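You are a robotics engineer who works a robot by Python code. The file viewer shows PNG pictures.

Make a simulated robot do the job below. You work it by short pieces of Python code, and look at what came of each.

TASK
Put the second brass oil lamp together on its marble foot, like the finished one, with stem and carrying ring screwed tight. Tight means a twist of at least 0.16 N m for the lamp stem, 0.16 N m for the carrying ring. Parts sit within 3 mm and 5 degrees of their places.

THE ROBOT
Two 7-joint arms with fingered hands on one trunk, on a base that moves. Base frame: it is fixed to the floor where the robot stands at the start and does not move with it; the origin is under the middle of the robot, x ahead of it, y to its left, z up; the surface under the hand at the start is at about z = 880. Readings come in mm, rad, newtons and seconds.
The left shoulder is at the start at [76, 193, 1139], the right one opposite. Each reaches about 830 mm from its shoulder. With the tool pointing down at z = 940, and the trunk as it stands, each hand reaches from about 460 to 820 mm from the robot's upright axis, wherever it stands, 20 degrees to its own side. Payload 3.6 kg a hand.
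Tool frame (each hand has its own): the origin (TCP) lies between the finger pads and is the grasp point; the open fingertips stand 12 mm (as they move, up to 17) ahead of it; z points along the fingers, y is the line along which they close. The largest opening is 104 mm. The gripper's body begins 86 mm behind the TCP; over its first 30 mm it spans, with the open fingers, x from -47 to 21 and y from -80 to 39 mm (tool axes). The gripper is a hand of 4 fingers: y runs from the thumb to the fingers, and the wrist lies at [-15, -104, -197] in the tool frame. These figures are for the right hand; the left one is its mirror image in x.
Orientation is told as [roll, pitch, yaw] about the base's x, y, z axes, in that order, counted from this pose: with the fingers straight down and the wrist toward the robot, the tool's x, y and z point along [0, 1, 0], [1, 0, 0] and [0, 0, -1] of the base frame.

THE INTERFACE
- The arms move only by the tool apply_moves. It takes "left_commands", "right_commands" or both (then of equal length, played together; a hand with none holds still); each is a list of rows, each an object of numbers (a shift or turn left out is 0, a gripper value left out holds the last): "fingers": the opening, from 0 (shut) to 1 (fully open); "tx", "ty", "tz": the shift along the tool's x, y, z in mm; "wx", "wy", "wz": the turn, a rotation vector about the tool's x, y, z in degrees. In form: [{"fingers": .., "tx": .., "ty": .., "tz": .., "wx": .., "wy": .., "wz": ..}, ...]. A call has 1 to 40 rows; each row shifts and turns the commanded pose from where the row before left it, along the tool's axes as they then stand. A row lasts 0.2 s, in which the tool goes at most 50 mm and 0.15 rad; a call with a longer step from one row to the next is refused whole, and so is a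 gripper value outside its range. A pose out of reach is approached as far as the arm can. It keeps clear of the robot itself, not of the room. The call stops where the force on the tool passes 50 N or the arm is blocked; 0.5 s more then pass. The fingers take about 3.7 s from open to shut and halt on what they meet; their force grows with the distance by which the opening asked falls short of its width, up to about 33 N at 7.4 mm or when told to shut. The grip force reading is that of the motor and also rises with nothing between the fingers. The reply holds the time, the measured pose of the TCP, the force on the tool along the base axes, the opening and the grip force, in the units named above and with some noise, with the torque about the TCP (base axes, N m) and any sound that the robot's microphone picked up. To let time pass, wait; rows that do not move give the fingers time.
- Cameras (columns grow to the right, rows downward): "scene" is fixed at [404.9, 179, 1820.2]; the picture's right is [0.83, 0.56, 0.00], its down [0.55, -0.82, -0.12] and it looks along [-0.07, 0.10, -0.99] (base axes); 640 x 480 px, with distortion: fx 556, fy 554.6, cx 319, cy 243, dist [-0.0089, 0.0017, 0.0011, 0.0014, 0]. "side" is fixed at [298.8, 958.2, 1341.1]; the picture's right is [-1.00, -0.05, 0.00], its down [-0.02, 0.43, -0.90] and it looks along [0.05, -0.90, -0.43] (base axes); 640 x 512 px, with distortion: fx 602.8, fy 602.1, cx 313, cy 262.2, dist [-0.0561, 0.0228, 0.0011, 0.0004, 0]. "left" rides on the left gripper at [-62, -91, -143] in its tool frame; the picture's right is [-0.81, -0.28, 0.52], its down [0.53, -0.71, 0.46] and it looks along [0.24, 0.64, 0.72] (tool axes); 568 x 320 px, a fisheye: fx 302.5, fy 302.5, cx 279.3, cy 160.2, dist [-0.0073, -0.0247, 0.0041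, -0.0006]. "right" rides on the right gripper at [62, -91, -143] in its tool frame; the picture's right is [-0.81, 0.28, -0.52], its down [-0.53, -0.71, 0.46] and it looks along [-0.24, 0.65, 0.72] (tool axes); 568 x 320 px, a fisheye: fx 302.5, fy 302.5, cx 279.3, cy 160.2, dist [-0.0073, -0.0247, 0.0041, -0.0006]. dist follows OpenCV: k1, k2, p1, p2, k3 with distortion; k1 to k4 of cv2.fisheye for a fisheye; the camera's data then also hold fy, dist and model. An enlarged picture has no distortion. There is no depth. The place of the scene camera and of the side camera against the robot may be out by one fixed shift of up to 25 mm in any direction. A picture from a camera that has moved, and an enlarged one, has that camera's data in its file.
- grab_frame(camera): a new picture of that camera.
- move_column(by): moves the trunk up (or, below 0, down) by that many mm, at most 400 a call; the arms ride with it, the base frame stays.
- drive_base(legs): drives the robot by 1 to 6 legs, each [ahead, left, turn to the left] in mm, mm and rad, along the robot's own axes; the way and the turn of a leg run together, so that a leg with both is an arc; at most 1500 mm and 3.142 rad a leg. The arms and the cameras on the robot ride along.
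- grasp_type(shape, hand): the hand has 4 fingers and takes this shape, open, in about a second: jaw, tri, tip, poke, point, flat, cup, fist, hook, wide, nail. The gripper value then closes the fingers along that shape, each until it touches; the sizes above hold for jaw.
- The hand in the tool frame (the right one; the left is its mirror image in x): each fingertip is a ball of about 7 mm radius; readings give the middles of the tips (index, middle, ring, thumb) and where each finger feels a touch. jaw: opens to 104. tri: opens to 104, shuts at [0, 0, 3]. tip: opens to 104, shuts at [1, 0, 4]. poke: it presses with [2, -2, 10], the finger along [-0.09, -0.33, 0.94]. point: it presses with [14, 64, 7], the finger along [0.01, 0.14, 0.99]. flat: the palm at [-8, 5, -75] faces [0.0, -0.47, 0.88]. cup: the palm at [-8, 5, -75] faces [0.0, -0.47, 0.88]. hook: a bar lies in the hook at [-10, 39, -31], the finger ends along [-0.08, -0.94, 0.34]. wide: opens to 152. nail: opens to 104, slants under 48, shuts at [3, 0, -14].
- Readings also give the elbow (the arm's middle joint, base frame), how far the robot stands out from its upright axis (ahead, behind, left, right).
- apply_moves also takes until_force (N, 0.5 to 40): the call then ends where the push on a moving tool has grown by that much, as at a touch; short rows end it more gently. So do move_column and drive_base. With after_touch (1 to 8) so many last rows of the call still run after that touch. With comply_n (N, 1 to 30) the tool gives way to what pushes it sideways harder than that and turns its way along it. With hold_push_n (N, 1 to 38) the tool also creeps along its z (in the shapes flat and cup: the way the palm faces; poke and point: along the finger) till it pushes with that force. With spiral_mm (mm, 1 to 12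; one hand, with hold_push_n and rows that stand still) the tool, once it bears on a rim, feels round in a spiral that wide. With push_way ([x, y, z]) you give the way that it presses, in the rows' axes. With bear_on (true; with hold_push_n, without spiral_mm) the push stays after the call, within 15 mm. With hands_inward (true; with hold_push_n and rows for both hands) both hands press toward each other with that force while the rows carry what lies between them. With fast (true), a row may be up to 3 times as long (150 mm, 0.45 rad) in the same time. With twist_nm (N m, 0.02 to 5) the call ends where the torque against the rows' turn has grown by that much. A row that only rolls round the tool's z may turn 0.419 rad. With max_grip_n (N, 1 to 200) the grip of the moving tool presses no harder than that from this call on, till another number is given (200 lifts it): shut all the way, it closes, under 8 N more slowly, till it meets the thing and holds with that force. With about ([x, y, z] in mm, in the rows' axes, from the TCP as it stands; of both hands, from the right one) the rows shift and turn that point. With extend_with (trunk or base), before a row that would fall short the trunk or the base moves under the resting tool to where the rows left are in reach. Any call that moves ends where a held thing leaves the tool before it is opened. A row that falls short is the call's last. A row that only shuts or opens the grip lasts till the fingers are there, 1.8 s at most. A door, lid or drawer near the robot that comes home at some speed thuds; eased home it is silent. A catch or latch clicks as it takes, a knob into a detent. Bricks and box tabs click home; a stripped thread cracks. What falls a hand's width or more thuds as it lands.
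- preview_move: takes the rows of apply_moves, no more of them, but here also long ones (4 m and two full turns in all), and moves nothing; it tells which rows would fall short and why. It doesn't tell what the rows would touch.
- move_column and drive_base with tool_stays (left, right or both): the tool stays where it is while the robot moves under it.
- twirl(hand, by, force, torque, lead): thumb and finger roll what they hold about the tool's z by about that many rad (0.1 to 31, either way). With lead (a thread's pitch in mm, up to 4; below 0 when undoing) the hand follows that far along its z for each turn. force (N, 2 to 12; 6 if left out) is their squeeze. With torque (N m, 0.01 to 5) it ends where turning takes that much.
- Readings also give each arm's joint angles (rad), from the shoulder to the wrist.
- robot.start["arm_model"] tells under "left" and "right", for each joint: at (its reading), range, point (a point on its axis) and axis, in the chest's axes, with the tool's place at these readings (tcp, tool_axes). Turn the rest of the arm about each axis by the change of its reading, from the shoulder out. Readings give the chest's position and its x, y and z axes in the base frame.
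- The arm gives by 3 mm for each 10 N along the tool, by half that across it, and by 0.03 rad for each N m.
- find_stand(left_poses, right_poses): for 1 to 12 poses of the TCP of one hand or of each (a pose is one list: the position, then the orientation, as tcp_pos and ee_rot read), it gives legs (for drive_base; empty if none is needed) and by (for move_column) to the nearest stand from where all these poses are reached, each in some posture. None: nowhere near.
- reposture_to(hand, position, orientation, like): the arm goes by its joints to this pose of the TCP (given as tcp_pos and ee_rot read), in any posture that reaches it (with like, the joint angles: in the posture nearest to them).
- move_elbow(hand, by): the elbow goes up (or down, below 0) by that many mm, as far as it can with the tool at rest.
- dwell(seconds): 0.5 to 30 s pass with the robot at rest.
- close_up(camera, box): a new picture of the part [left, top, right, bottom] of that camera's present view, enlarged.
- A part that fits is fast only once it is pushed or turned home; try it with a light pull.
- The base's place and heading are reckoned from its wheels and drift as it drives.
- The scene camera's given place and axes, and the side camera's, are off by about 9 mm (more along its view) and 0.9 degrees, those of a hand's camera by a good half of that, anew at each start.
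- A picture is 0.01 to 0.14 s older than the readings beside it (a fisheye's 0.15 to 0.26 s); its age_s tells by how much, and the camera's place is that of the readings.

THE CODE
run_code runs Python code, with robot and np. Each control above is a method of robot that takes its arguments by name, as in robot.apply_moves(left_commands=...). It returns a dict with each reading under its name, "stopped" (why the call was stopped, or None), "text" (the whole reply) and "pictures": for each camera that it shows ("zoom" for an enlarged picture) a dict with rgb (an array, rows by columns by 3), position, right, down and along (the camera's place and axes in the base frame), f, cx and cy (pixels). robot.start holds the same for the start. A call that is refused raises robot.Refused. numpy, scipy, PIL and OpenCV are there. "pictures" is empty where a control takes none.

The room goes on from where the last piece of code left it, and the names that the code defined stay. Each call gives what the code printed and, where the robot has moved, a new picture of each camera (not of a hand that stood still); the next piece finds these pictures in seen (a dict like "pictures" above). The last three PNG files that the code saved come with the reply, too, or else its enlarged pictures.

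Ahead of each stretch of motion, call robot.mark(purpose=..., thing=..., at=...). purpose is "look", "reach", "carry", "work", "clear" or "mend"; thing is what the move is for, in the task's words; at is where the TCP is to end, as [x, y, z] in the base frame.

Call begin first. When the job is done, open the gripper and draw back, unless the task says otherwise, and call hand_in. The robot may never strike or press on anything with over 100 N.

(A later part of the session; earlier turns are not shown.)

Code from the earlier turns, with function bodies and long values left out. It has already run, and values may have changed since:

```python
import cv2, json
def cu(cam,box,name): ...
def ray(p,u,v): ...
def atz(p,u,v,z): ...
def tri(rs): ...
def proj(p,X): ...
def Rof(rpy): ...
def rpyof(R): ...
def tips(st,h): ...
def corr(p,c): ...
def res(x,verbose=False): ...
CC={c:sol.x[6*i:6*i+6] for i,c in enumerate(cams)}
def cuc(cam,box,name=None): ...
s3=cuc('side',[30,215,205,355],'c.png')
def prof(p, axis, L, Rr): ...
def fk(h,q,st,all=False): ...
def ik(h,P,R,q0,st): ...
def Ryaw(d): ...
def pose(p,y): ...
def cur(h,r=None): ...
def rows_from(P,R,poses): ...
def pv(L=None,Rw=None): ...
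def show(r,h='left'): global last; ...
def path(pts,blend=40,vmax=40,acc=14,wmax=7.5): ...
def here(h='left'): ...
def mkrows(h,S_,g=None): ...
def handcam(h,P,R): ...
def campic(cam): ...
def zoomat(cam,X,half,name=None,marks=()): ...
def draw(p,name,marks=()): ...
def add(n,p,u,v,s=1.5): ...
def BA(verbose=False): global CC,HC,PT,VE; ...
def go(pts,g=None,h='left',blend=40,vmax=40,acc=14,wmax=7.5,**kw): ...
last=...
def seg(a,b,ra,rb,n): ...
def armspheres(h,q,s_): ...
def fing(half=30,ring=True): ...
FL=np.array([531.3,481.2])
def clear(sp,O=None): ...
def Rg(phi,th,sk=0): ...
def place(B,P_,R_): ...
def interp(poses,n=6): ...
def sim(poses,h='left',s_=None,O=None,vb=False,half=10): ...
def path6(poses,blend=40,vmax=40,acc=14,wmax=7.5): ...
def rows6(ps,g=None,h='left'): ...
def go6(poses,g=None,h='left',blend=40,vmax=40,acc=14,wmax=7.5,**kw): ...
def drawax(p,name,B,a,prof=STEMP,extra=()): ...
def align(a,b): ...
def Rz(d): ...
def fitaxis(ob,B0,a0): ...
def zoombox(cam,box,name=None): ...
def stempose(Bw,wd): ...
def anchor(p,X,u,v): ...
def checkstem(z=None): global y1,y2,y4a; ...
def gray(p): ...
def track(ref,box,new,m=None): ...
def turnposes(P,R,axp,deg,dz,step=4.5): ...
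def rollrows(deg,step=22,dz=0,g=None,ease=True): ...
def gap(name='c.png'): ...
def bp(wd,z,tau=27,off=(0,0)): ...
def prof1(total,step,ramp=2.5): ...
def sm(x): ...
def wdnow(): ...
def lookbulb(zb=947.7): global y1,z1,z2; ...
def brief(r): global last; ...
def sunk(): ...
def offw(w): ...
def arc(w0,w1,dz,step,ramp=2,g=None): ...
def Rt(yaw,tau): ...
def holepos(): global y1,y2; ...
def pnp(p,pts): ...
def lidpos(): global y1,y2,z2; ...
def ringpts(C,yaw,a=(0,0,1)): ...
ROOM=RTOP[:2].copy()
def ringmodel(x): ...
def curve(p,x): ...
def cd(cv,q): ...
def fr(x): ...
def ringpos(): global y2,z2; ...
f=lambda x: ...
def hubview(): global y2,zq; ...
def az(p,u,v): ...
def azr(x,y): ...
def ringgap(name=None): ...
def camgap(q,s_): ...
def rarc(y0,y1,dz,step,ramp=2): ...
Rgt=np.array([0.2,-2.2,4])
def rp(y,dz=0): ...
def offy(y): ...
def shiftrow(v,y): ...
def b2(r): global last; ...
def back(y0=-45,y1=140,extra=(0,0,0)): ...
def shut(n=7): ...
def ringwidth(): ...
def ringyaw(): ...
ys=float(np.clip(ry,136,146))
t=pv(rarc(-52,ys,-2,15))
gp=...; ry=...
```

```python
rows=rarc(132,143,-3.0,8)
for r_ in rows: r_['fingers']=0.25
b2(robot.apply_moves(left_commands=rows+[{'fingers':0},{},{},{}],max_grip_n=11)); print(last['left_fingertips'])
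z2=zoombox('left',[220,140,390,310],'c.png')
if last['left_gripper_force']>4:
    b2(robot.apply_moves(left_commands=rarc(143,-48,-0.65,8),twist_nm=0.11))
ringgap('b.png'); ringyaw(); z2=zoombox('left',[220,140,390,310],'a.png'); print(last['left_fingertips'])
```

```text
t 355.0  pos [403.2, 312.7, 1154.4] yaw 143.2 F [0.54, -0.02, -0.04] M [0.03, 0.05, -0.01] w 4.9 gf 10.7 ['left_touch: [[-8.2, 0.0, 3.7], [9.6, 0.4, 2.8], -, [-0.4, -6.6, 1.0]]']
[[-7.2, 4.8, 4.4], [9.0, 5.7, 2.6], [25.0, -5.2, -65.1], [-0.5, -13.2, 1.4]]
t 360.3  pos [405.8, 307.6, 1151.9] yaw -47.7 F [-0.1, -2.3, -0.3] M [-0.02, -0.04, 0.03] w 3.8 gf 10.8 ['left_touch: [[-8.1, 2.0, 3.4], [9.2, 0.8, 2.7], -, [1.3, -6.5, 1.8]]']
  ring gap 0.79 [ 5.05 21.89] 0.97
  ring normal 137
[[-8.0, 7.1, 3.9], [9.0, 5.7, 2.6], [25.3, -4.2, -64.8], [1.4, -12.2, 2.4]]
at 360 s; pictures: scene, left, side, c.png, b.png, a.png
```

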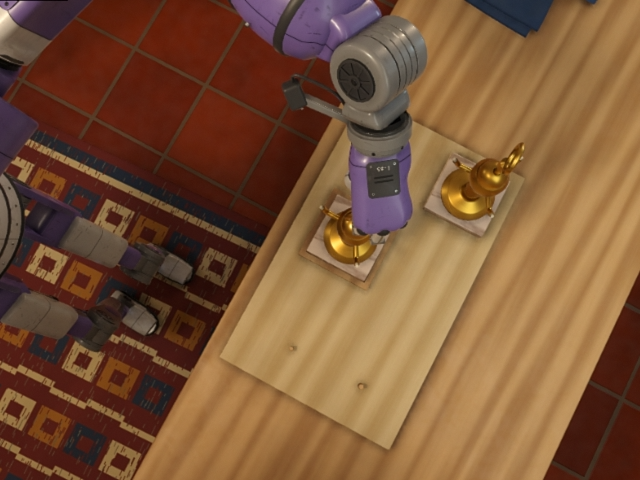

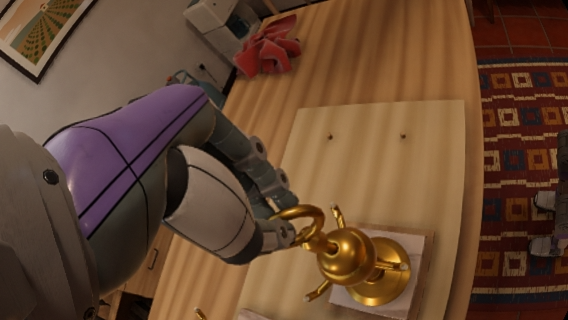

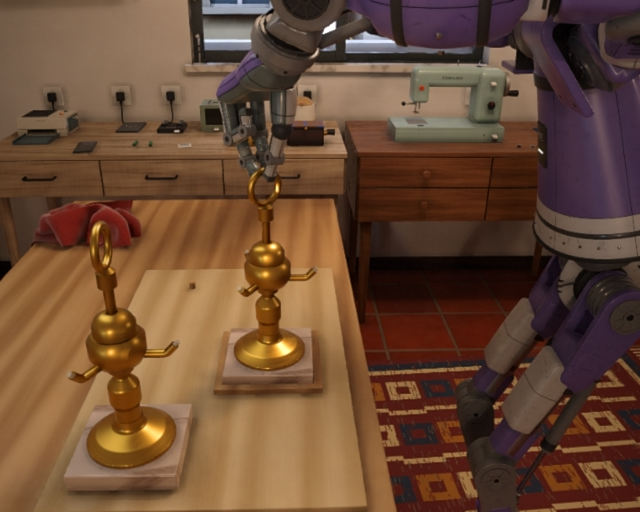

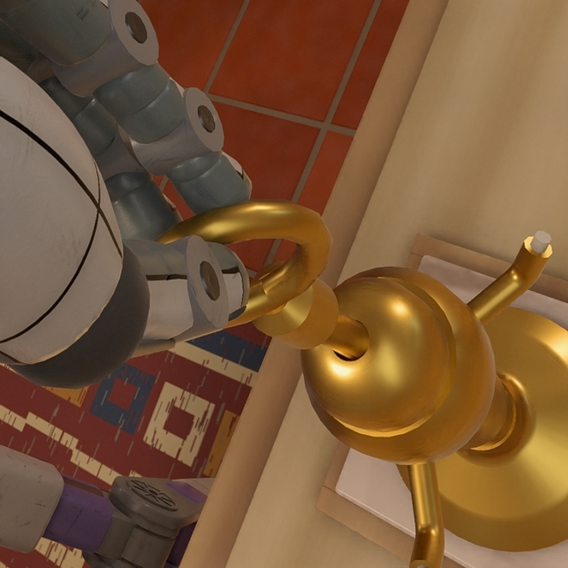

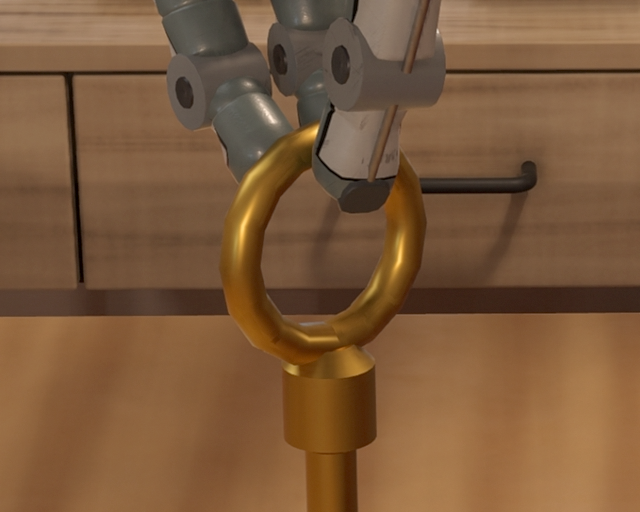

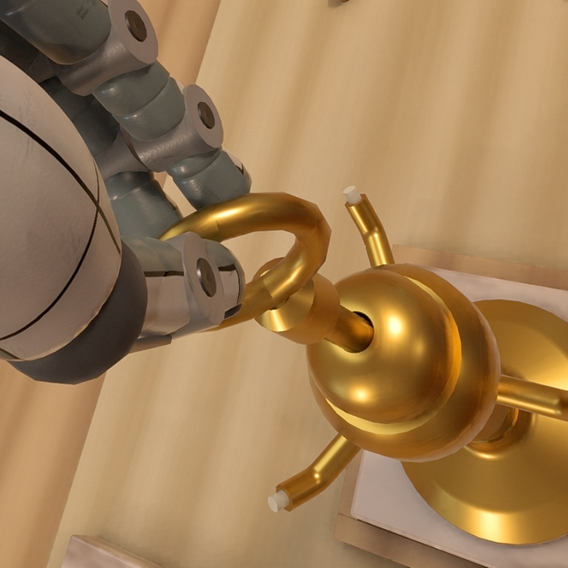

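```python
back(-48,137,extra=(0,-0.3,0)); gp=ringgap(); ry=ringyaw()
shut(16); print(last['left_fingertips']); z2=zoombox('left',[220,140,390,310],'c.png')
if last['left_gripper_force']>6:
    b2(robot.apply_moves(left_commands=rarc(137,-48,-0.62,5.5),twist_nm=0.12))
ringgap('b.png'); z2=zoombox('left',[220,140,390,310],'a.png'); print(last['left_fingertips'])
```

```text
t 365.7  pos [402.9, 313.2, 1153.7] yaw 137.3 F [0.3, 0.9, -0.4] M [-0.01, -0.03, 0.03] w 51.5 gf 0.1 []
  ring gap 0.86 [ 5.23 21.53] 0.97
  ring normal 138
t 368.5  pos [403.0, 313.0, 1153.4] yaw 137.2 F [0.6, -0.62, -0.05] M [-0.04, 0.02, 0.03] w 2.4 gf 16.0 ['left_touch: [[-7.6, 1.0, 3.0], [7.3, 1.1, 3.1], -, [-0.5, -6.9, 3.0]]']
[[-9.0, 5.3, 3.5], [8.4, 5.8, 2.4], [23.8, -6.3, -63.5], [0.4, -11.4, 2.7]]
t 375.9  pos [406.8, 308.9, 1151.9] yaw -47.8 F [-2.2, -0.3, -0.7] M [-0.05, -0.03, 0.05] w 3.1 gf 15.5 ['left_touch: [[-8.5, 1.1, 3.8], [8.1, 1.1, 3.2], -, [-0.7, -7.0, 1.4]]']
  ring gap 0.18 [ 4.3  24.85] 0.97
[[-8.3, 7.5, 3.9], [8.4, 5.8, 2.4], [24.8, -3.8, -65.9], [-1.8, -11.3, 3.1]]
at 376 s; pictures: scene, side, c.png, b.png, a.png
```

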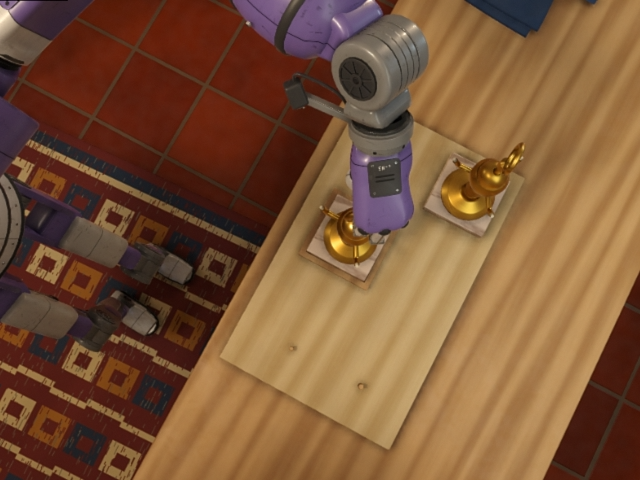

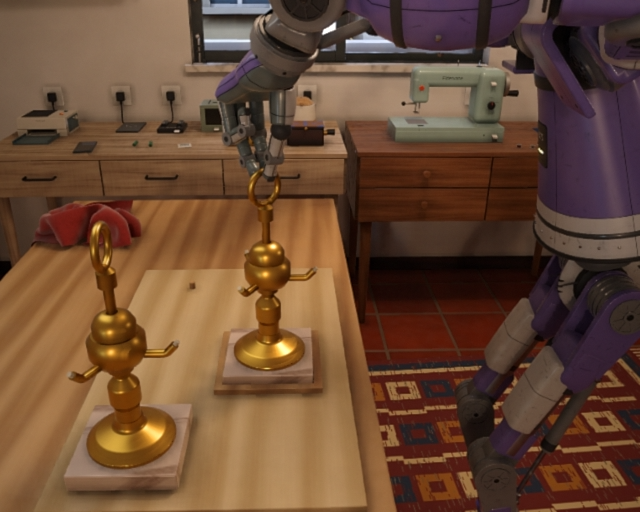

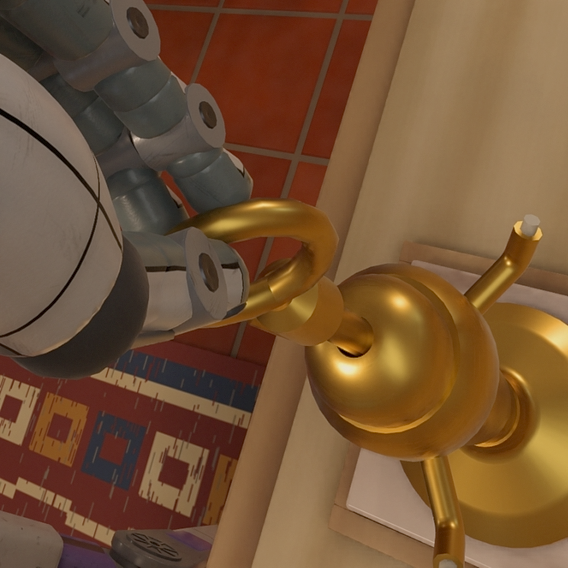

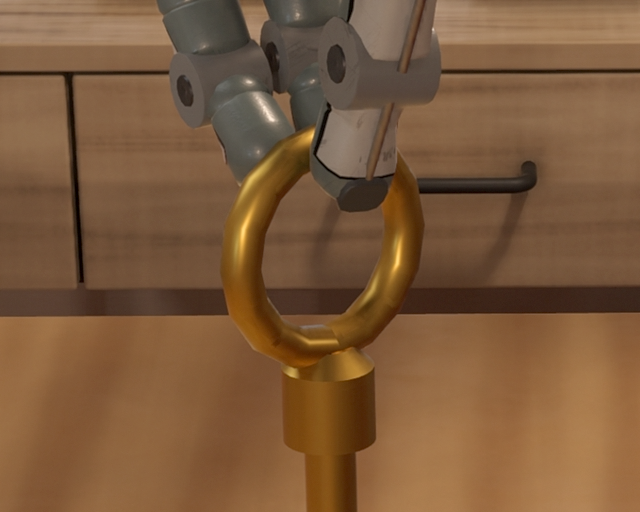

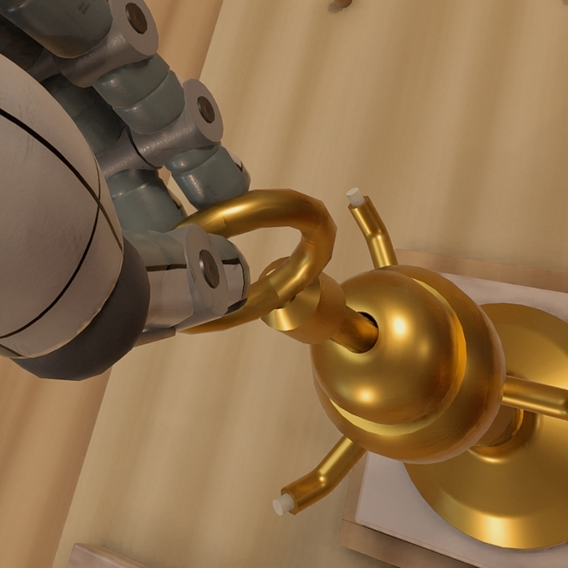

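```python
back(-48,138); gp=ringgap(); ry=ringyaw()
shut(20); print(last['left_fingertips']); z2=zoombox('left',[220,140,390,310],'c.png')
if last['left_gripper_force']>6:
    b2(robot.apply_moves(left_commands=rarc(138,-48,-0.5,5.0),twist_nm=0.13))
ringgap('b.png'); z2=zoombox('left',[220,140,390,310],'a.png'); print(last['left_fingertips'])
```

```text
t 380.6  pos [403.0, 312.1, 1154.3] yaw 138.2 F [0.0, -0.4, -0.4] M [0.0, 0.04, 0.0] w 51.1 gf 0.0 []
  ring gap 0.16 [ 5.12 24.94] 0.97
  ring normal 138
t 383.8  pos [402.9, 313.0, 1153.3] yaw 138.2 F [-0.21, 0.06, 0.08] M [0.03, 0.0, -0.01] w 0.0 gf 19.9 ['left_touch: [[-9.4, -0.7, 4.6], [7.0, 0.7, 4.0], -, [-0.1, -8.2, 2.8]]']
[[-10.8, 3.3, 3.7], [6.0, 6.1, 2.3], [26.3, -4.5, -63.1], [1.5, -11.5, 2.6]]
t 392.0  pos [406.5, 307.5, 1154.3] yaw -47.3 F [-1.3, -1.1, -0.4] M [-0.02, -0.02, 0.0] w 0.0 gf 20.0 ['left_touch: [[-6.7, 1.0, 5.1], [8.9, 0.9, 4.3], -, [-0.1, -7.5, 3.8]]']
  ring gap -0.46 [ 4.49 27.95] 0.97
[[-6.3, 6.4, 5.3], [8.8, 5.6, 2.9], [24.2, -4.4, -65.5], [-0.7, -12.0, 2.9]]
at 392 s; pictures: scene, left, side, c.png, b.png, a.png
```

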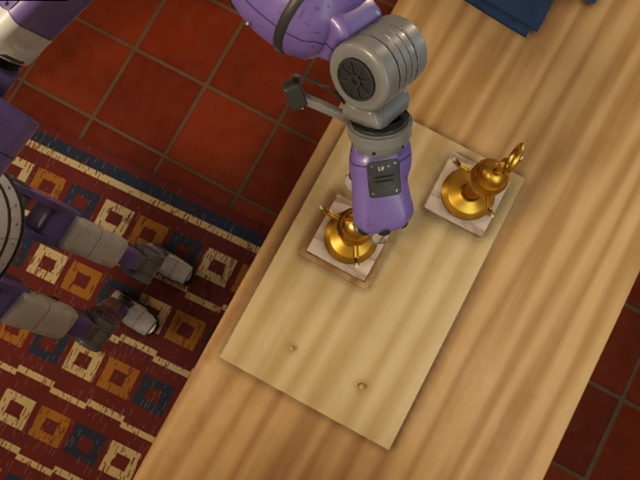

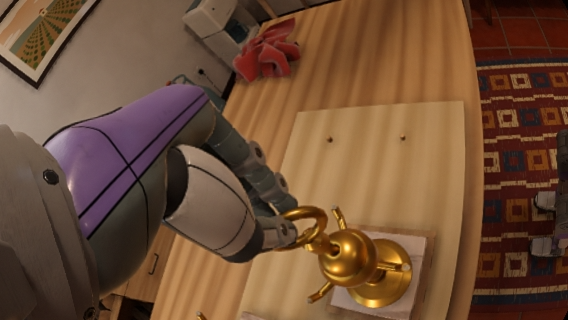

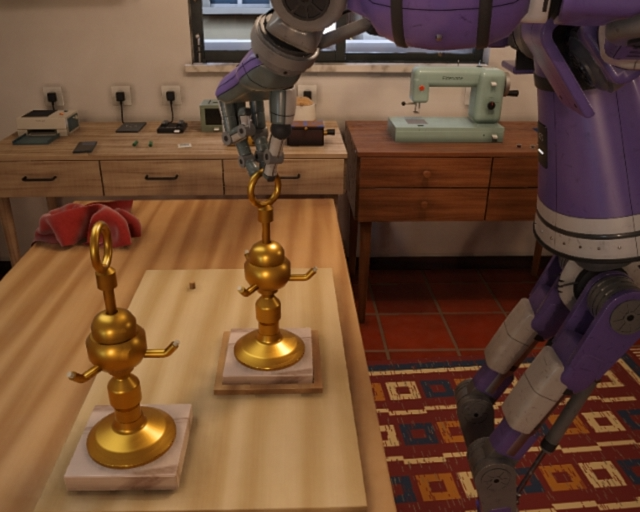

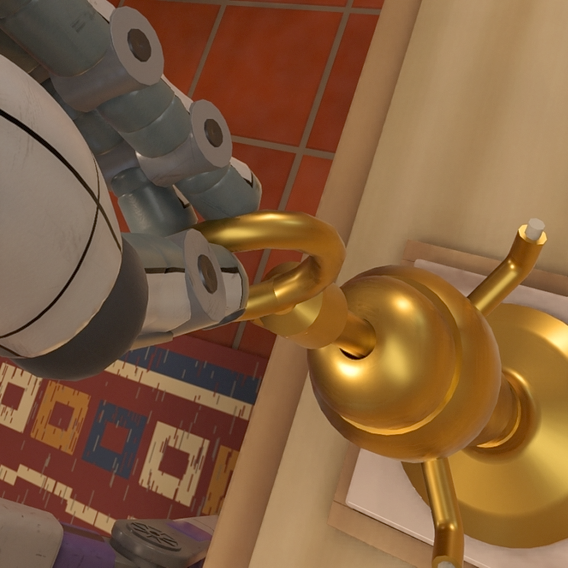

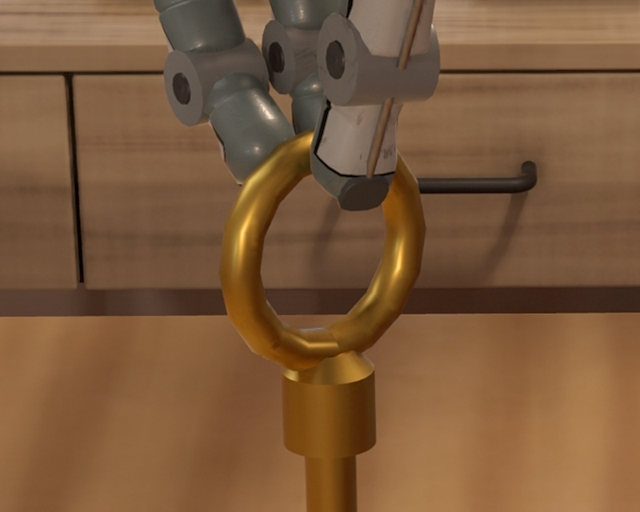

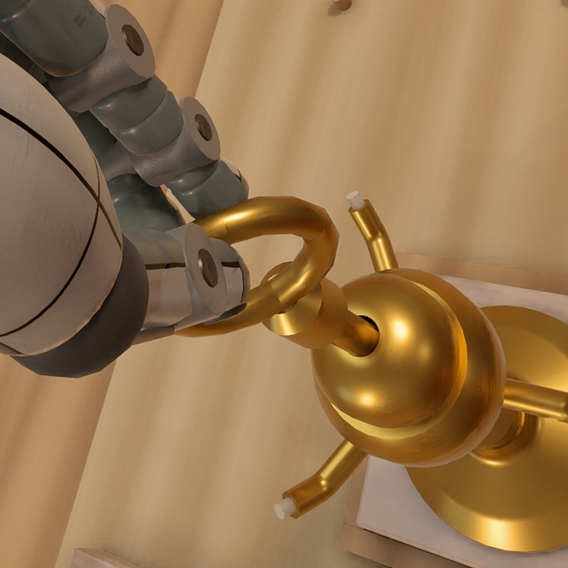

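```python
y=zoomat('side',[*ROOM,1130],53)
print('this ring hub bottom',prof(y,ROOM,(285,441),(376,440)),'finished',prof(corr(corr(s3,-np.r_[15.49,-3.6,9.58,np.radians([-0.14,0.24,0.41])]),CC['side']),FL,(249,263),(323,258)))
back(-48,137,extra=(0,0,-1.5)); gp=ringgap(); ry=ringyaw()
shut(20); print(last['left_fingertips']); z2=zoombox('left',[220,140,390,310],'c.png')
if last['left_gripper_force']>6:
    b2(robot.apply_moves(left_commands=rarc(137,-48,-0.5,5.0),twist_nm=0.13))
ringgap('b.png'); z2=zoombox('left',[220,140,390,310],'a.png'); print(last['left_fingertips'])
```

```text
this ring hub bottom ('c', array([ 407.61,  309.17, 1092.78]), 'dia 17.5') finished ('c', array([ 531.34,  481.22, 1092.85]), 'dia 17.7')
t 396.7  pos [402.5, 312.7, 1153.9] yaw 137.5 F [0.3, -0.1, 0.8] M [0.01, 0.01, 0.0] w 52.4 gf 0.2 []
  ring gap -0.42 [ 5.06 27.75] 0.97
  ring normal 138
t 400.2  pos [401.5, 311.8, 1151.6] yaw 137.3 F [-0.44, -0.02, 0.08] M [0.03, 0.11, 0.03] w 1.2 gf 20.4 ['left_touch: [[-10.6, -2.1, 3.2], [8.3, 0.6, 2.6], -, [0.3, -8.2, 2.9]]']
[[-11.4, 1.3, 3.2], [7.9, 5.3, 2.6], [25.1, -5.1, -64.7], [-0.2, -13.0, 3.0]]
t 402.7 stopped in row 11 (left hand): the torque grew by the amount asked; the commanded pose is now the measured one pos [404.7, 312.2, 1150.5] yaw 97.5 F [1.5, 0.2, 0.6] M [0.02, 0.03, 0.08] w 0.0 gf 19.7 ['left_touch: [[-7.8, 1.6, 2.4], [7.2, 0.2, 2.8], -, [-0.6, -7.6, 0.7]]']
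  ring gap -0.48 [ 4.43 28.01] 0.97
[[-6.5, 5.4, 4.8], [7.9, 5.3, 2.6], [25.3, -4.2, -64.7], [-0.2, -10.8, 2.7]]
at 403 s; pictures: scene, left, side, c.png, b.png, a.png
```

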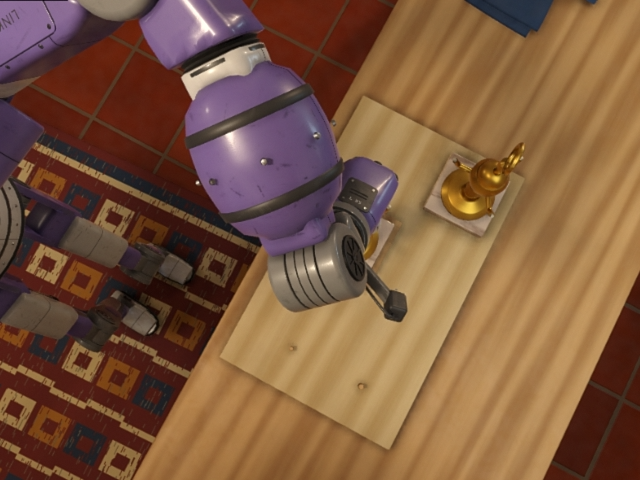

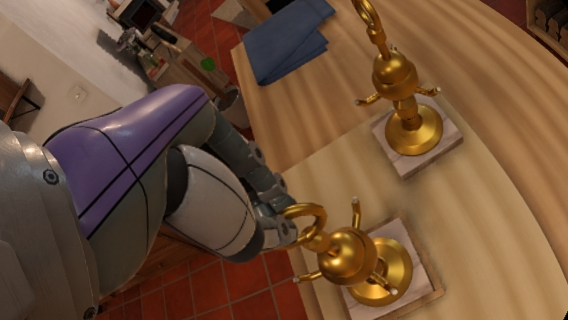

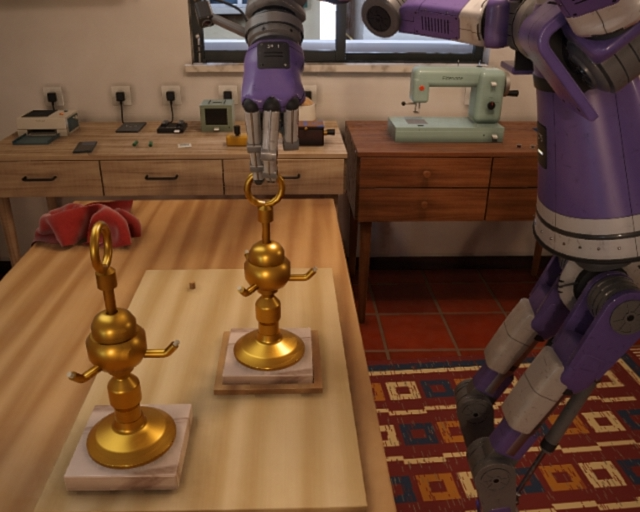

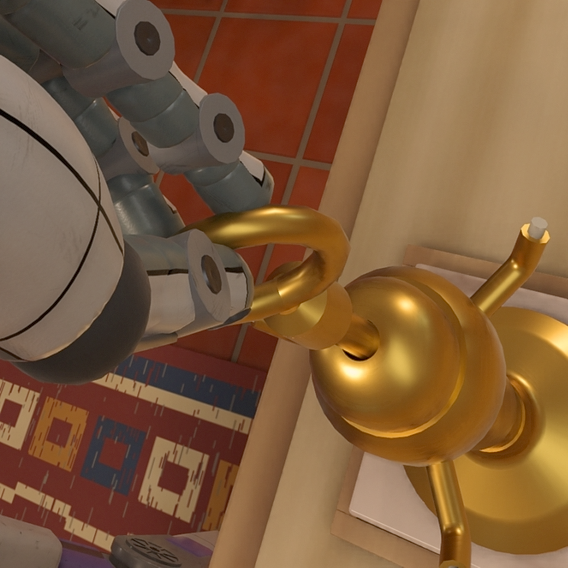

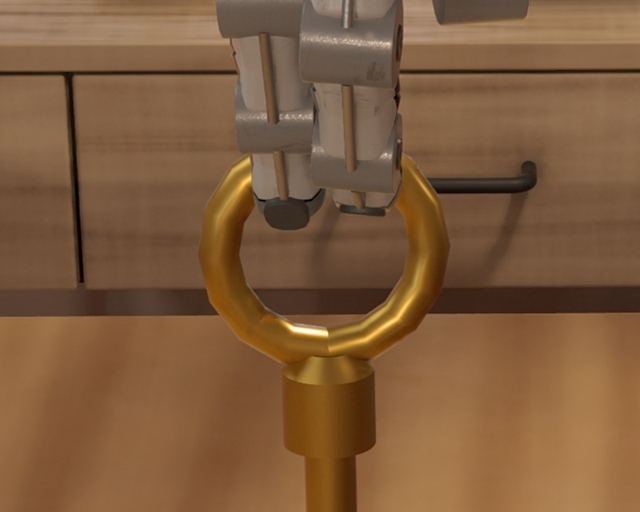

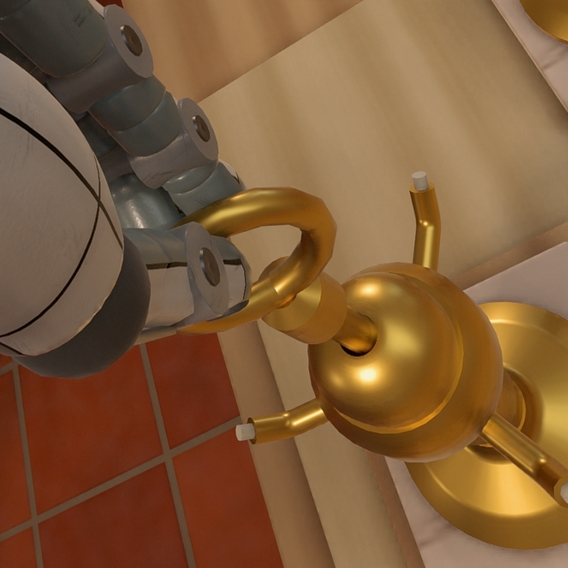

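```python
import inspect
print(last['text'])
P,R=cur('left'); print(P,R)
c=P+R@Rgt
ps=turnposes(P,R,c,-40,0,step=1.7)
rows=rows6(ps); print(len(rows), rows[:2])
print(pv(rows))
```

```text
time_s: 402.7
left_tcp_pos: [404.7, 312.2, 1150.5]
left_ee_rot: [0.006, -0.007, 1.701]
left_ft_force: [1.5, 0.2, 0.6]
left_moment: [0.02, 0.03, 0.08]
left_gripper_width: 0.0
left_gripper_force: 19.7
left_shape: tri
left_fingertips: [[-6.5, 5.4, 4.8], [7.9, 5.3, 2.6], [25.3, -4.2, -64.7], [-0.2, -10.8, 2.7]]
left_touch: [[-7.8, 1.6, 2.4], [7.2, 0.2, 2.8], -, [-0.6, -7.6, 0.7]]
left_joint angles: [-0.487, 2.417, 0.572, 1.681, 1.658, -1.628, 2.321]
left_elbow: [156.9, 324.7, 1441.2]
right_tcp_pos: [334.5, -191.0, 1365.3]
right_ee_rot: [-0.213, -0.131, 1.043]
right_ft_force: [1.3, 0.0, 0.4]
right_moment: [0.01, 0.01, 0.01]
right_gripper_width: 103.7
right_gripper_force: 0.0
right_shape: jaw
right_fingertips: [[6.1, 58.1, 2.9], [-11.2, 58.9, 4.1], [-28.3, 58.5, -0.2], [0.0, -59.1, 1.8]]
right_joint angles: [1.782, 0.616, -0.414, 1.951, -1.58, 1.923, -3.011]
right_elbow: [229.3, -423.0, 1291.8]
left joints allow a turn about the tool's z of: [4.363, -1.047]
trunk travel left (down, up): [-501.0, 35.0]
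robot x, y, heading: [-60.2, -61.4, -0.003]
stands out: [560.0, 260.0, 466.0, 440.0]
chest position: [-48.1, -61.8, 1284.0]
chest axes: [[0.9653, -0.0026, -0.2612], [0.0027, 1.0, 0.0], [0.2612, -0.0007, 0.9653]]
stopped in row 11 (left hand): the torque grew by the amount asked; the commanded pose is now the measured one
[ 404.7  312.2 1150.5] [[-0.99 -0.13 -0.01]
 [-0.13  0.99  0.01]
 [ 0.01  0.01 -1.  ]]
24 [{'tx': -0.06307449789463451, 'ty': -0.007433531463028456, 'tz': -0.00043048803560965306, 'wx': -0.00999969500257842, 'wy': -0.011666571389122323, 'wz': 1.6665958343250638}, {'tx': -0.06307449789464394, 'ty': -0.00743353146303899, 'tz': -0.0004304880356097833, 'wx': -0.009999695002578376, 'wy': -0.011666571389122284, 'wz': 1.6665958343250629}]
every row is in reach
at 403 s; pictures: scene, side
```

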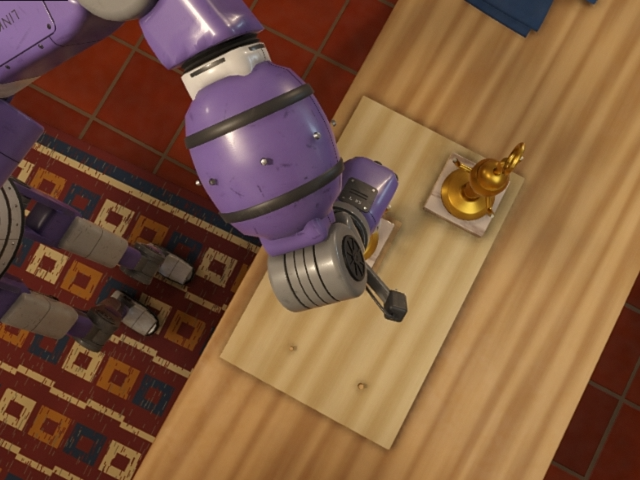

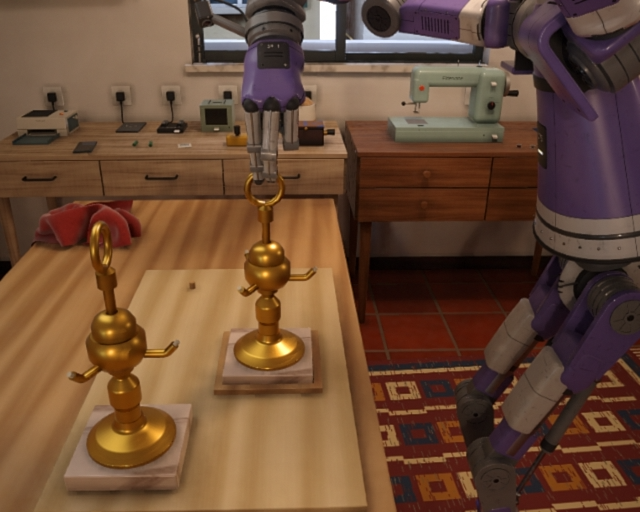

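```python
robot.mark(purpose='work',thing='carrying ring',at=[float(x) for x in P])
r=robot.apply_moves(left_commands=rows,twist_nm=0.145); b2(r)
print(r['text'])
print(ringgap('rg.png'))
```

```text
t 404.9 stopped in row 7 (left hand): the torque grew by the amount asked; the commanded pose is now the measured one pos [405.9, 312.1, 1151.7] yaw 87.6 F [2.9, -1.7, 0.3] M [0.06, -0.03, 0.1] w 0.3 gf 19.7 ['left_touch: [[-6.3, 2.3, 2.8], [8.9, 0.1, 2.9], -, [2.4, -5.8, 1.5]]']
time_s: 404.9
left_tcp_pos: [405.9, 312.1, 1151.7]
left_ee_rot: [0.004, -0.006, 1.529]
left_ft_force: [2.9, -1.7, 0.3]
left_moment: [0.06, -0.03, 0.1]
left_gripper_width: 0.3
left_gripper_force: 19.7
left_shape: tri
left_fingertips: [[-4.2, 5.6, 5.3], [10.2, 5.0, 4.7], [25.3, -4.2, -64.7], [1.4, -11.6, 2.3]]
left_touch: [[-6.3, 2.3, 2.8], [8.9, 0.1, 2.9], -, [2.4, -5.8, 1.5]]
left_joint angles: [-0.45, 2.377, 0.562, 1.758, 1.574, -1.567, 2.217]
left_elbow: [147.6, 337.9, 1440.1]
right_tcp_pos: [334.7, -191.0, 1365.1]
right_ee_rot: [-0.213, -0.131, 1.043]
right_ft_force: [0.7, 0.3, 1.0]
right_moment: [0.02, 0.02, 0.0]
right_gripper_width: 103.7
right_gripper_force: 0.1
right_shape: jaw
right_fingertips: [[6.1, 58.1, 2.9], [-11.2, 58.9, 4.1], [-28.3, 58.5, -0.2], [0.0, -59.1, 1.8]]
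right_joint angles: [1.782, 0.616, -0.414, 1.951, -1.58, 1.923, -3.011]
right_elbow: [229.3, -423.0, 1291.8]
left joints allow a turn about the tool's z of: [4.189, -1.222]
trunk travel left (down, up): [-501.0, 35.0]
robot x, y, heading: [-60.2, -61.4, -0.003]
stands out: [542.0, 260.0, 476.0, 440.0]
chest position: [-48.0, -61.8, 1284.1]
chest axes: [[0.9653, -0.0026, -0.2612], [0.0028, 1.0, 0.0001], [0.2612, -0.0008, 0.9653]]
stopped in row 7 (left hand): the torque grew by the amount asked; the commanded pose is now the measured one
  ring gap -0.49 [ 5.99 28.1 ] 0.97
-0.49312973
at 405 s; pictures: scene, left, side, rg.png
```

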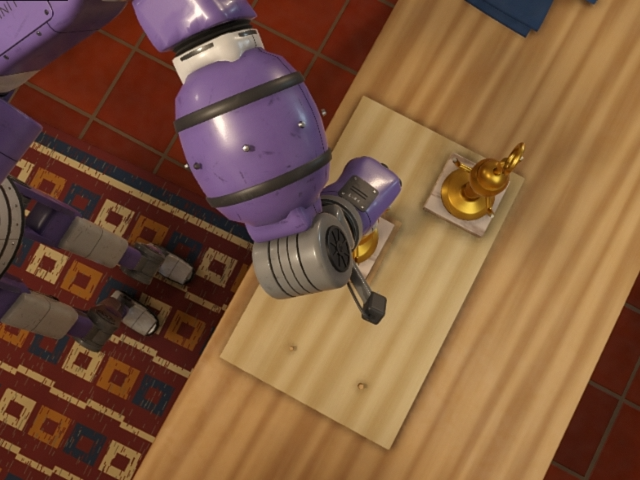

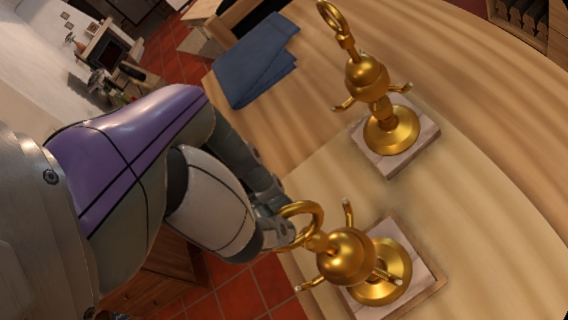

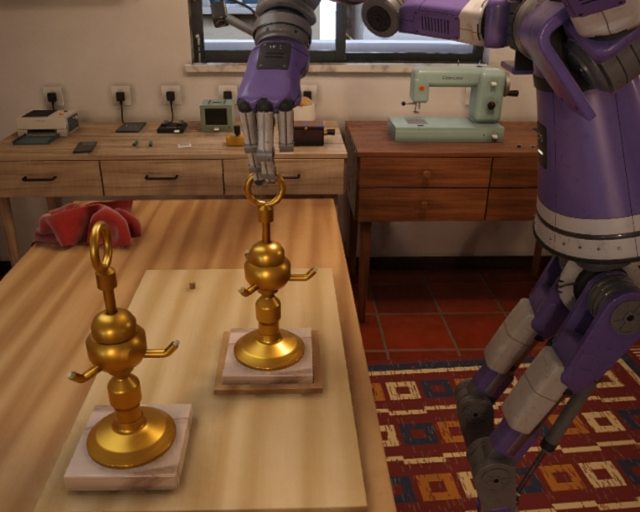

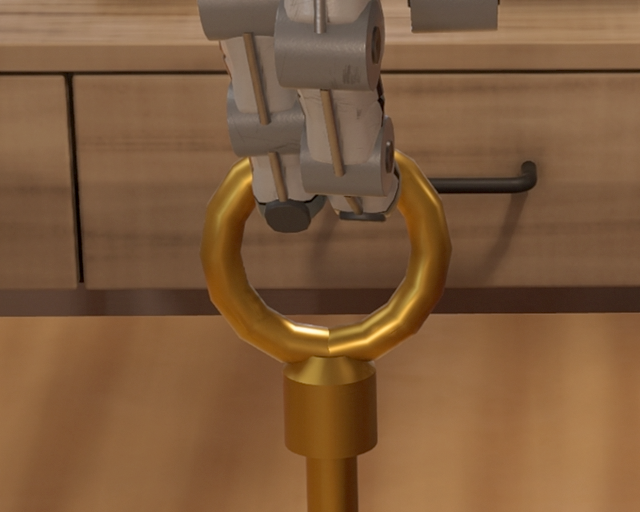

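```python
g=robot.grab_frame(camera='side'); print([k for k in g.keys()]); print(g['text'][:600])
r=robot.dwell(seconds=0.5); b2(r); print(r['text'][:500])
```

```text
['stopped', 'text', 'taken', 'pictures']
taken
t 405.4  pos [403.0, 313.7, 1150.4] yaw 87.9 F [-0.06, 0.86, -0.04] M [0.1, 0.03, 0.25] w 0.0 gf 20.2 ['left_touch: [[-10.8, 1.5, 2.4], [8.7, -1.0, 1.6], -, [0.8, -7.8, 0.1]]']
time_s: 405.4
left_tcp_pos: [403.0, 313.7, 1150.4]
left_ee_rot: [0.01, -0.007, 1.535]
left_ft_force: [-0.3, 1.3, -0.8]
left_mean force: [-0.06, 0.86, -0.04]
left_moment: [0.1, 0.03, 0.25]
left_gripper_width: 0.0
left_gripper_force: 20.2
left_shape: tri
left_fingertips: [[-10.2, 4.7, 3.4], [8.7, 3.6, 2.8], [25.3, -4.2, -64.7], [0.6, -12.5, 3.5]]
left_touch: [[-10.8, 1.5, 2.4], [8.7, -1.0, 1.6], -, [0.8, -7.8, 0.1]]
left_joint angles: [-0.452, 2.375, 0.56, 1.759, 1.576, -1.571, 2.22]
left_elbow: [
at 405 s; pictures: scene, side
```

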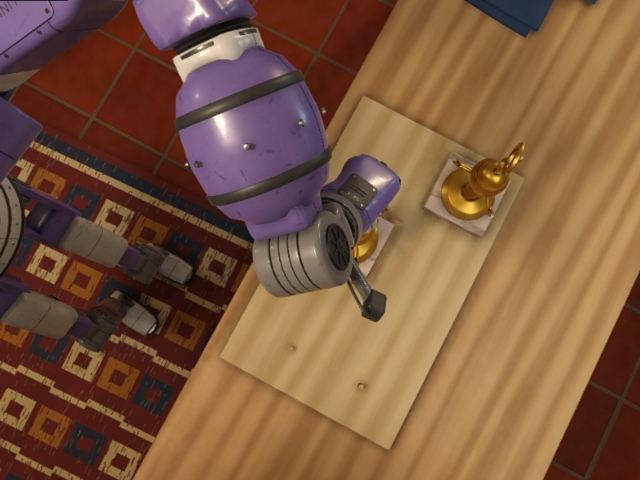

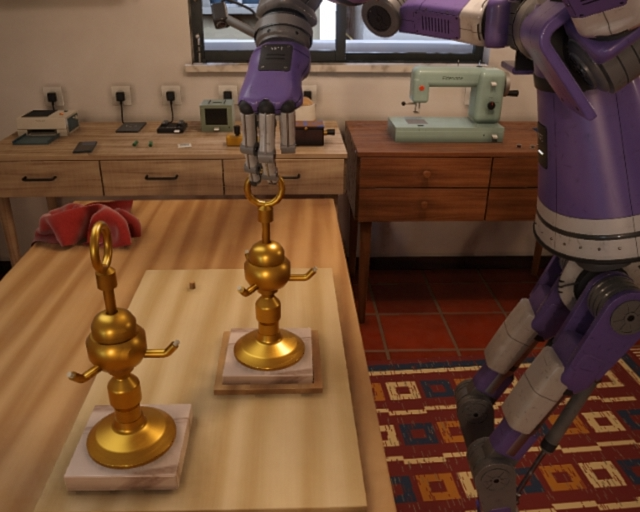

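```python
r=robot.dwell(seconds=0.5); b2(r)
print(ringgap('rg.png'))
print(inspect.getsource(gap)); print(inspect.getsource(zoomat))
gap('gp.png')
```

```text
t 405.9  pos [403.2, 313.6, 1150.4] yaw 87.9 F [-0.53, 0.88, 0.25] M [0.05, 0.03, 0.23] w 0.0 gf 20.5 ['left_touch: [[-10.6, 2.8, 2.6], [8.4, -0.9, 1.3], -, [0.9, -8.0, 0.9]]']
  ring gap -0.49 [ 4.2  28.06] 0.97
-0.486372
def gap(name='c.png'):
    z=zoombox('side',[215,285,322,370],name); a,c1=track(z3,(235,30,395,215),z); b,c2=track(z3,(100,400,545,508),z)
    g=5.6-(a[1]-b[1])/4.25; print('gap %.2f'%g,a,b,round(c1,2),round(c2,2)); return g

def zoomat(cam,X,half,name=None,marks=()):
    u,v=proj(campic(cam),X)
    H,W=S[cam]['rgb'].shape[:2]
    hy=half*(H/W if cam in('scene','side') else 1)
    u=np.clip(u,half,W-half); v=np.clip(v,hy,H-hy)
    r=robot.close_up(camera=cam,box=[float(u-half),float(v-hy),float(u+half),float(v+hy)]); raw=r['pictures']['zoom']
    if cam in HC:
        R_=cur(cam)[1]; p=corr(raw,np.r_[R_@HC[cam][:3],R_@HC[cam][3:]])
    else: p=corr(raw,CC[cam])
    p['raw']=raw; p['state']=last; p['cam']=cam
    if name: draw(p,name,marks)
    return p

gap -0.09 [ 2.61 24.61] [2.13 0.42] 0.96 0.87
at 406 s; pictures: scene, side, rg.png, gp.png
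```

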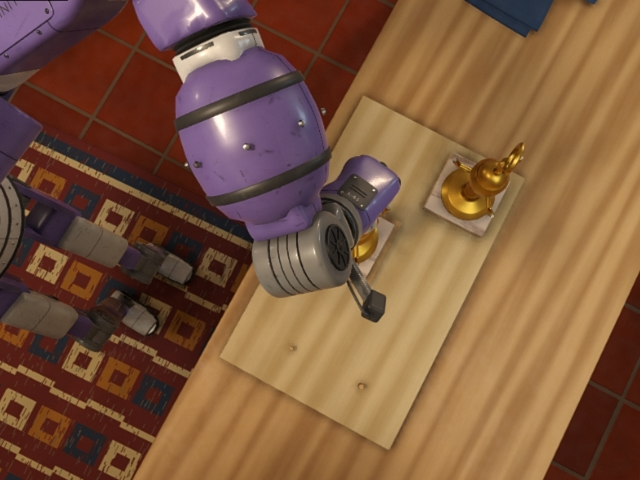

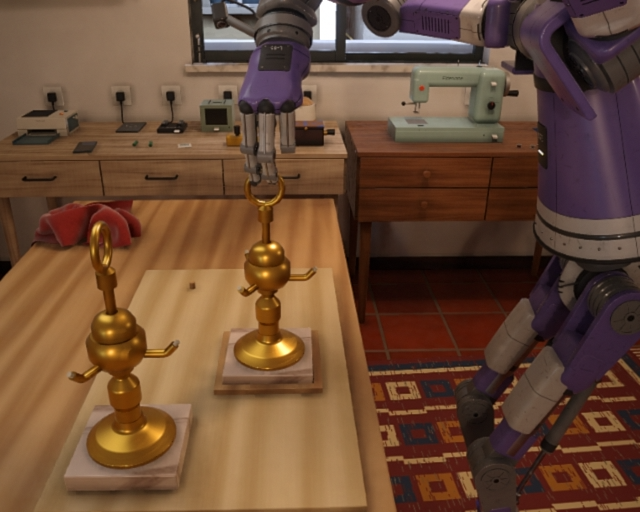

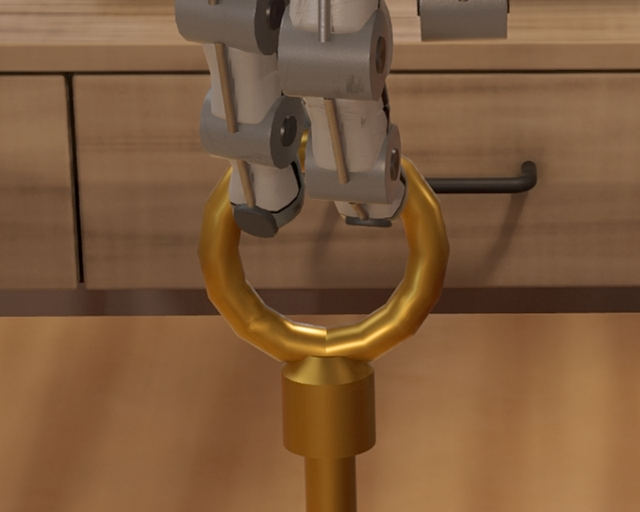

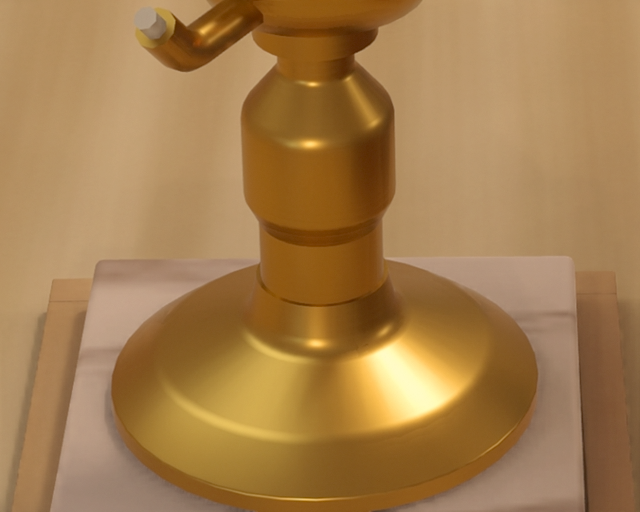

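```python
P,R=cur('left')
for tgt,yw in (([330,300,1205],88),([320,310,1200],70),([310,320,1195],60),([403,313,1215],88)):
    poses=[(P+[0,0,45],R),(np.array(tgt,float),Ryaw(yw))]
    rows=rows6(path6([cur('left')]+poses,15,40,14,7.5))
    print(tgt,yw,len(rows),pv(rows))
```

```text
[330, 300, 1205] 88 6 every row is in reach
[320, 310, 1200] 70 6 every row is in reach
[310, 320, 1195] 60 8 every row is in reach
[403, 313, 1215] 88 5 every row is in reach
at 406 s; pictures: scene, side
```

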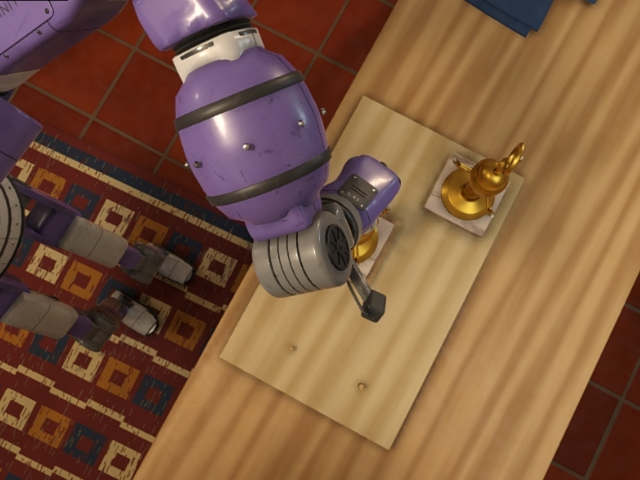

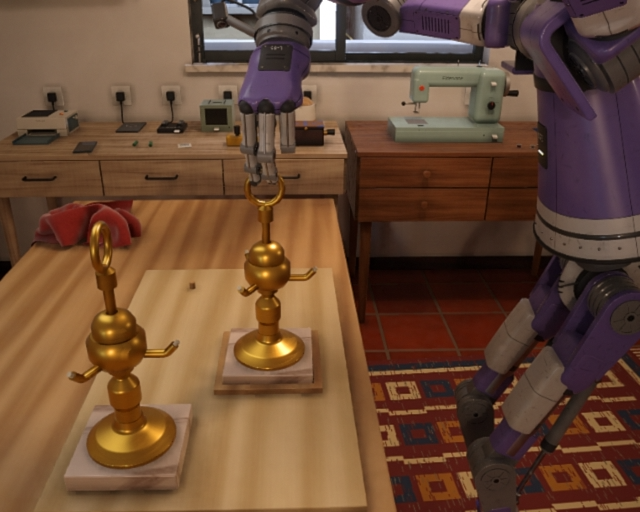

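```python
tgt=[295.,290.,1205.]
P,R=cur('left')
poses=[(P+[0,0,45],R),(np.array(tgt),Ryaw(80))]
t=pv(rows6(path6([cur('left')]+poses,15,40,14,7.5))); print(t)
if 'every row is in reach' in t:
    robot.mark(purpose='clear',thing='carrying ring',at=tgt)
    b2(robot.apply_moves(left_commands=[{'fingers':0.55}]))
    if last['left_gripper_width']>35:
        P,R=cur('left')
        poses=[(P+[0,0,45],R),(np.array(tgt),Ryaw(80))]
        rows=rows6(path6([cur('left')]+poses,15,40,14,7.5),g=(0.55,1.0))
        b2(robot.apply_moves(left_commands=rows))
        print(last['text'])
```

```text
every row is in reach
t 407.7  pos [404.4, 312.3, 1151.4] yaw 87.6 F [0.24, 0.08, -1.62] M [-0.01, 0.01, 0.01] w 56.4 gf 0.0 []
t 409.6  pos [295.1, 290.1, 1205.3] yaw 79.8 F [-0.3, 0.2, -0.3] M [0.0, 0.01, 0.0] w 97.6 gf 0.1 []
time_s: 409.6
left_tcp_pos: [295.1, 290.1, 1205.3]
left_ee_rot: [-0.001, 0.002, 1.393]
left_ft_force: [-0.3, 0.2, -0.3]
left_moment: [0.0, 0.01, 0.0]
left_gripper_width: 97.6
left_gripper_force: 0.1
left_shape: tri
left_fingertips: [[-8.6, 57.6, 3.1], [9.4, 59.4, 4.3], [24.8, -7.2, -55.8], [-0.6, -58.8, 1.9]]
left_joint angles: [-0.031, 2.164, 0.508, 2.215, 1.607, -1.751, 2.227]
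left_elbow: [51.3, 383.1, 1449.7]
right_tcp_pos: [334.5, -190.0, 1364.9]
right_ee_rot: [-0.213, -0.131, 1.043]
right_ft_force: [0.0, 0.1, 0.2]
right_moment: [-0.01, 0.02, -0.01]
right_gripper_width: 103.7
right_gripper_force: 0.0
right_shape: jaw
right_fingertips: [[6.1, 58.1, 2.9], [-11.2, 58.9, 4.1], [-28.3, 58.5, -0.2], [0.0, -59.1, 1.8]]
right_joint angles: [1.782, 0.616, -0.414, 1.951, -1.58, 1.923, -3.011]
right_elbow: [229.3, -423.0, 1291.8]
left joints allow a turn about the tool's z of: [3.316, -1.222]
trunk travel left (down, up): [-501.0, 35.0]
robot x, y, heading: [-60.2, -61.3, -0.003]
stands out: [459.0, 260.0, 521.0, 440.0]
chest position: [-49.4, -60.8, 1283.2]
chest axes: [[0.9654, -0.0026, -0.2607], [0.0026, 1.0, 0.0], [0.2607, -0.0007, 0.9654]]
at 410 s; pictures: scene, left, side
```

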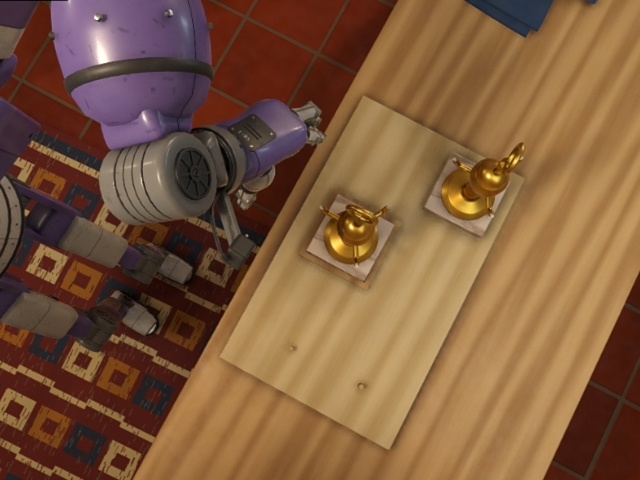

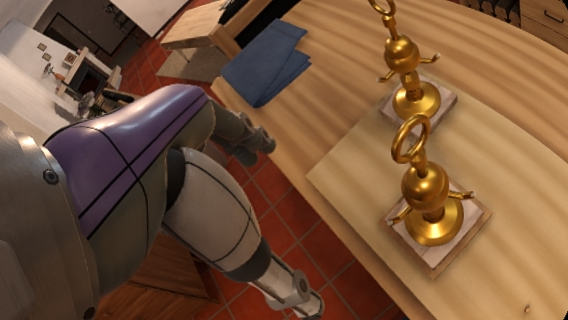

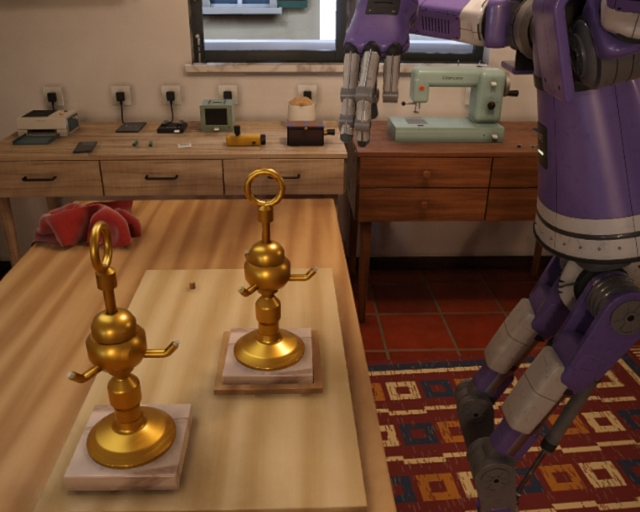

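```python
print(ROOM,FL)
zA=zoomat('scene',np.r_[ROOM[:2],1020],56,'fa.png')
zB=zoomat('scene',np.r_[np.array(FL)[:2],1020],56,'fb.png')
zC=zoombox('side',[190,215,345,339],'fc.png')
print(ringgap(None) if False else '')
```

```text
[408.36 309.27] [531.3 481.2]
at 412 s; pictures: fa.png, fb.png, fc.png
```

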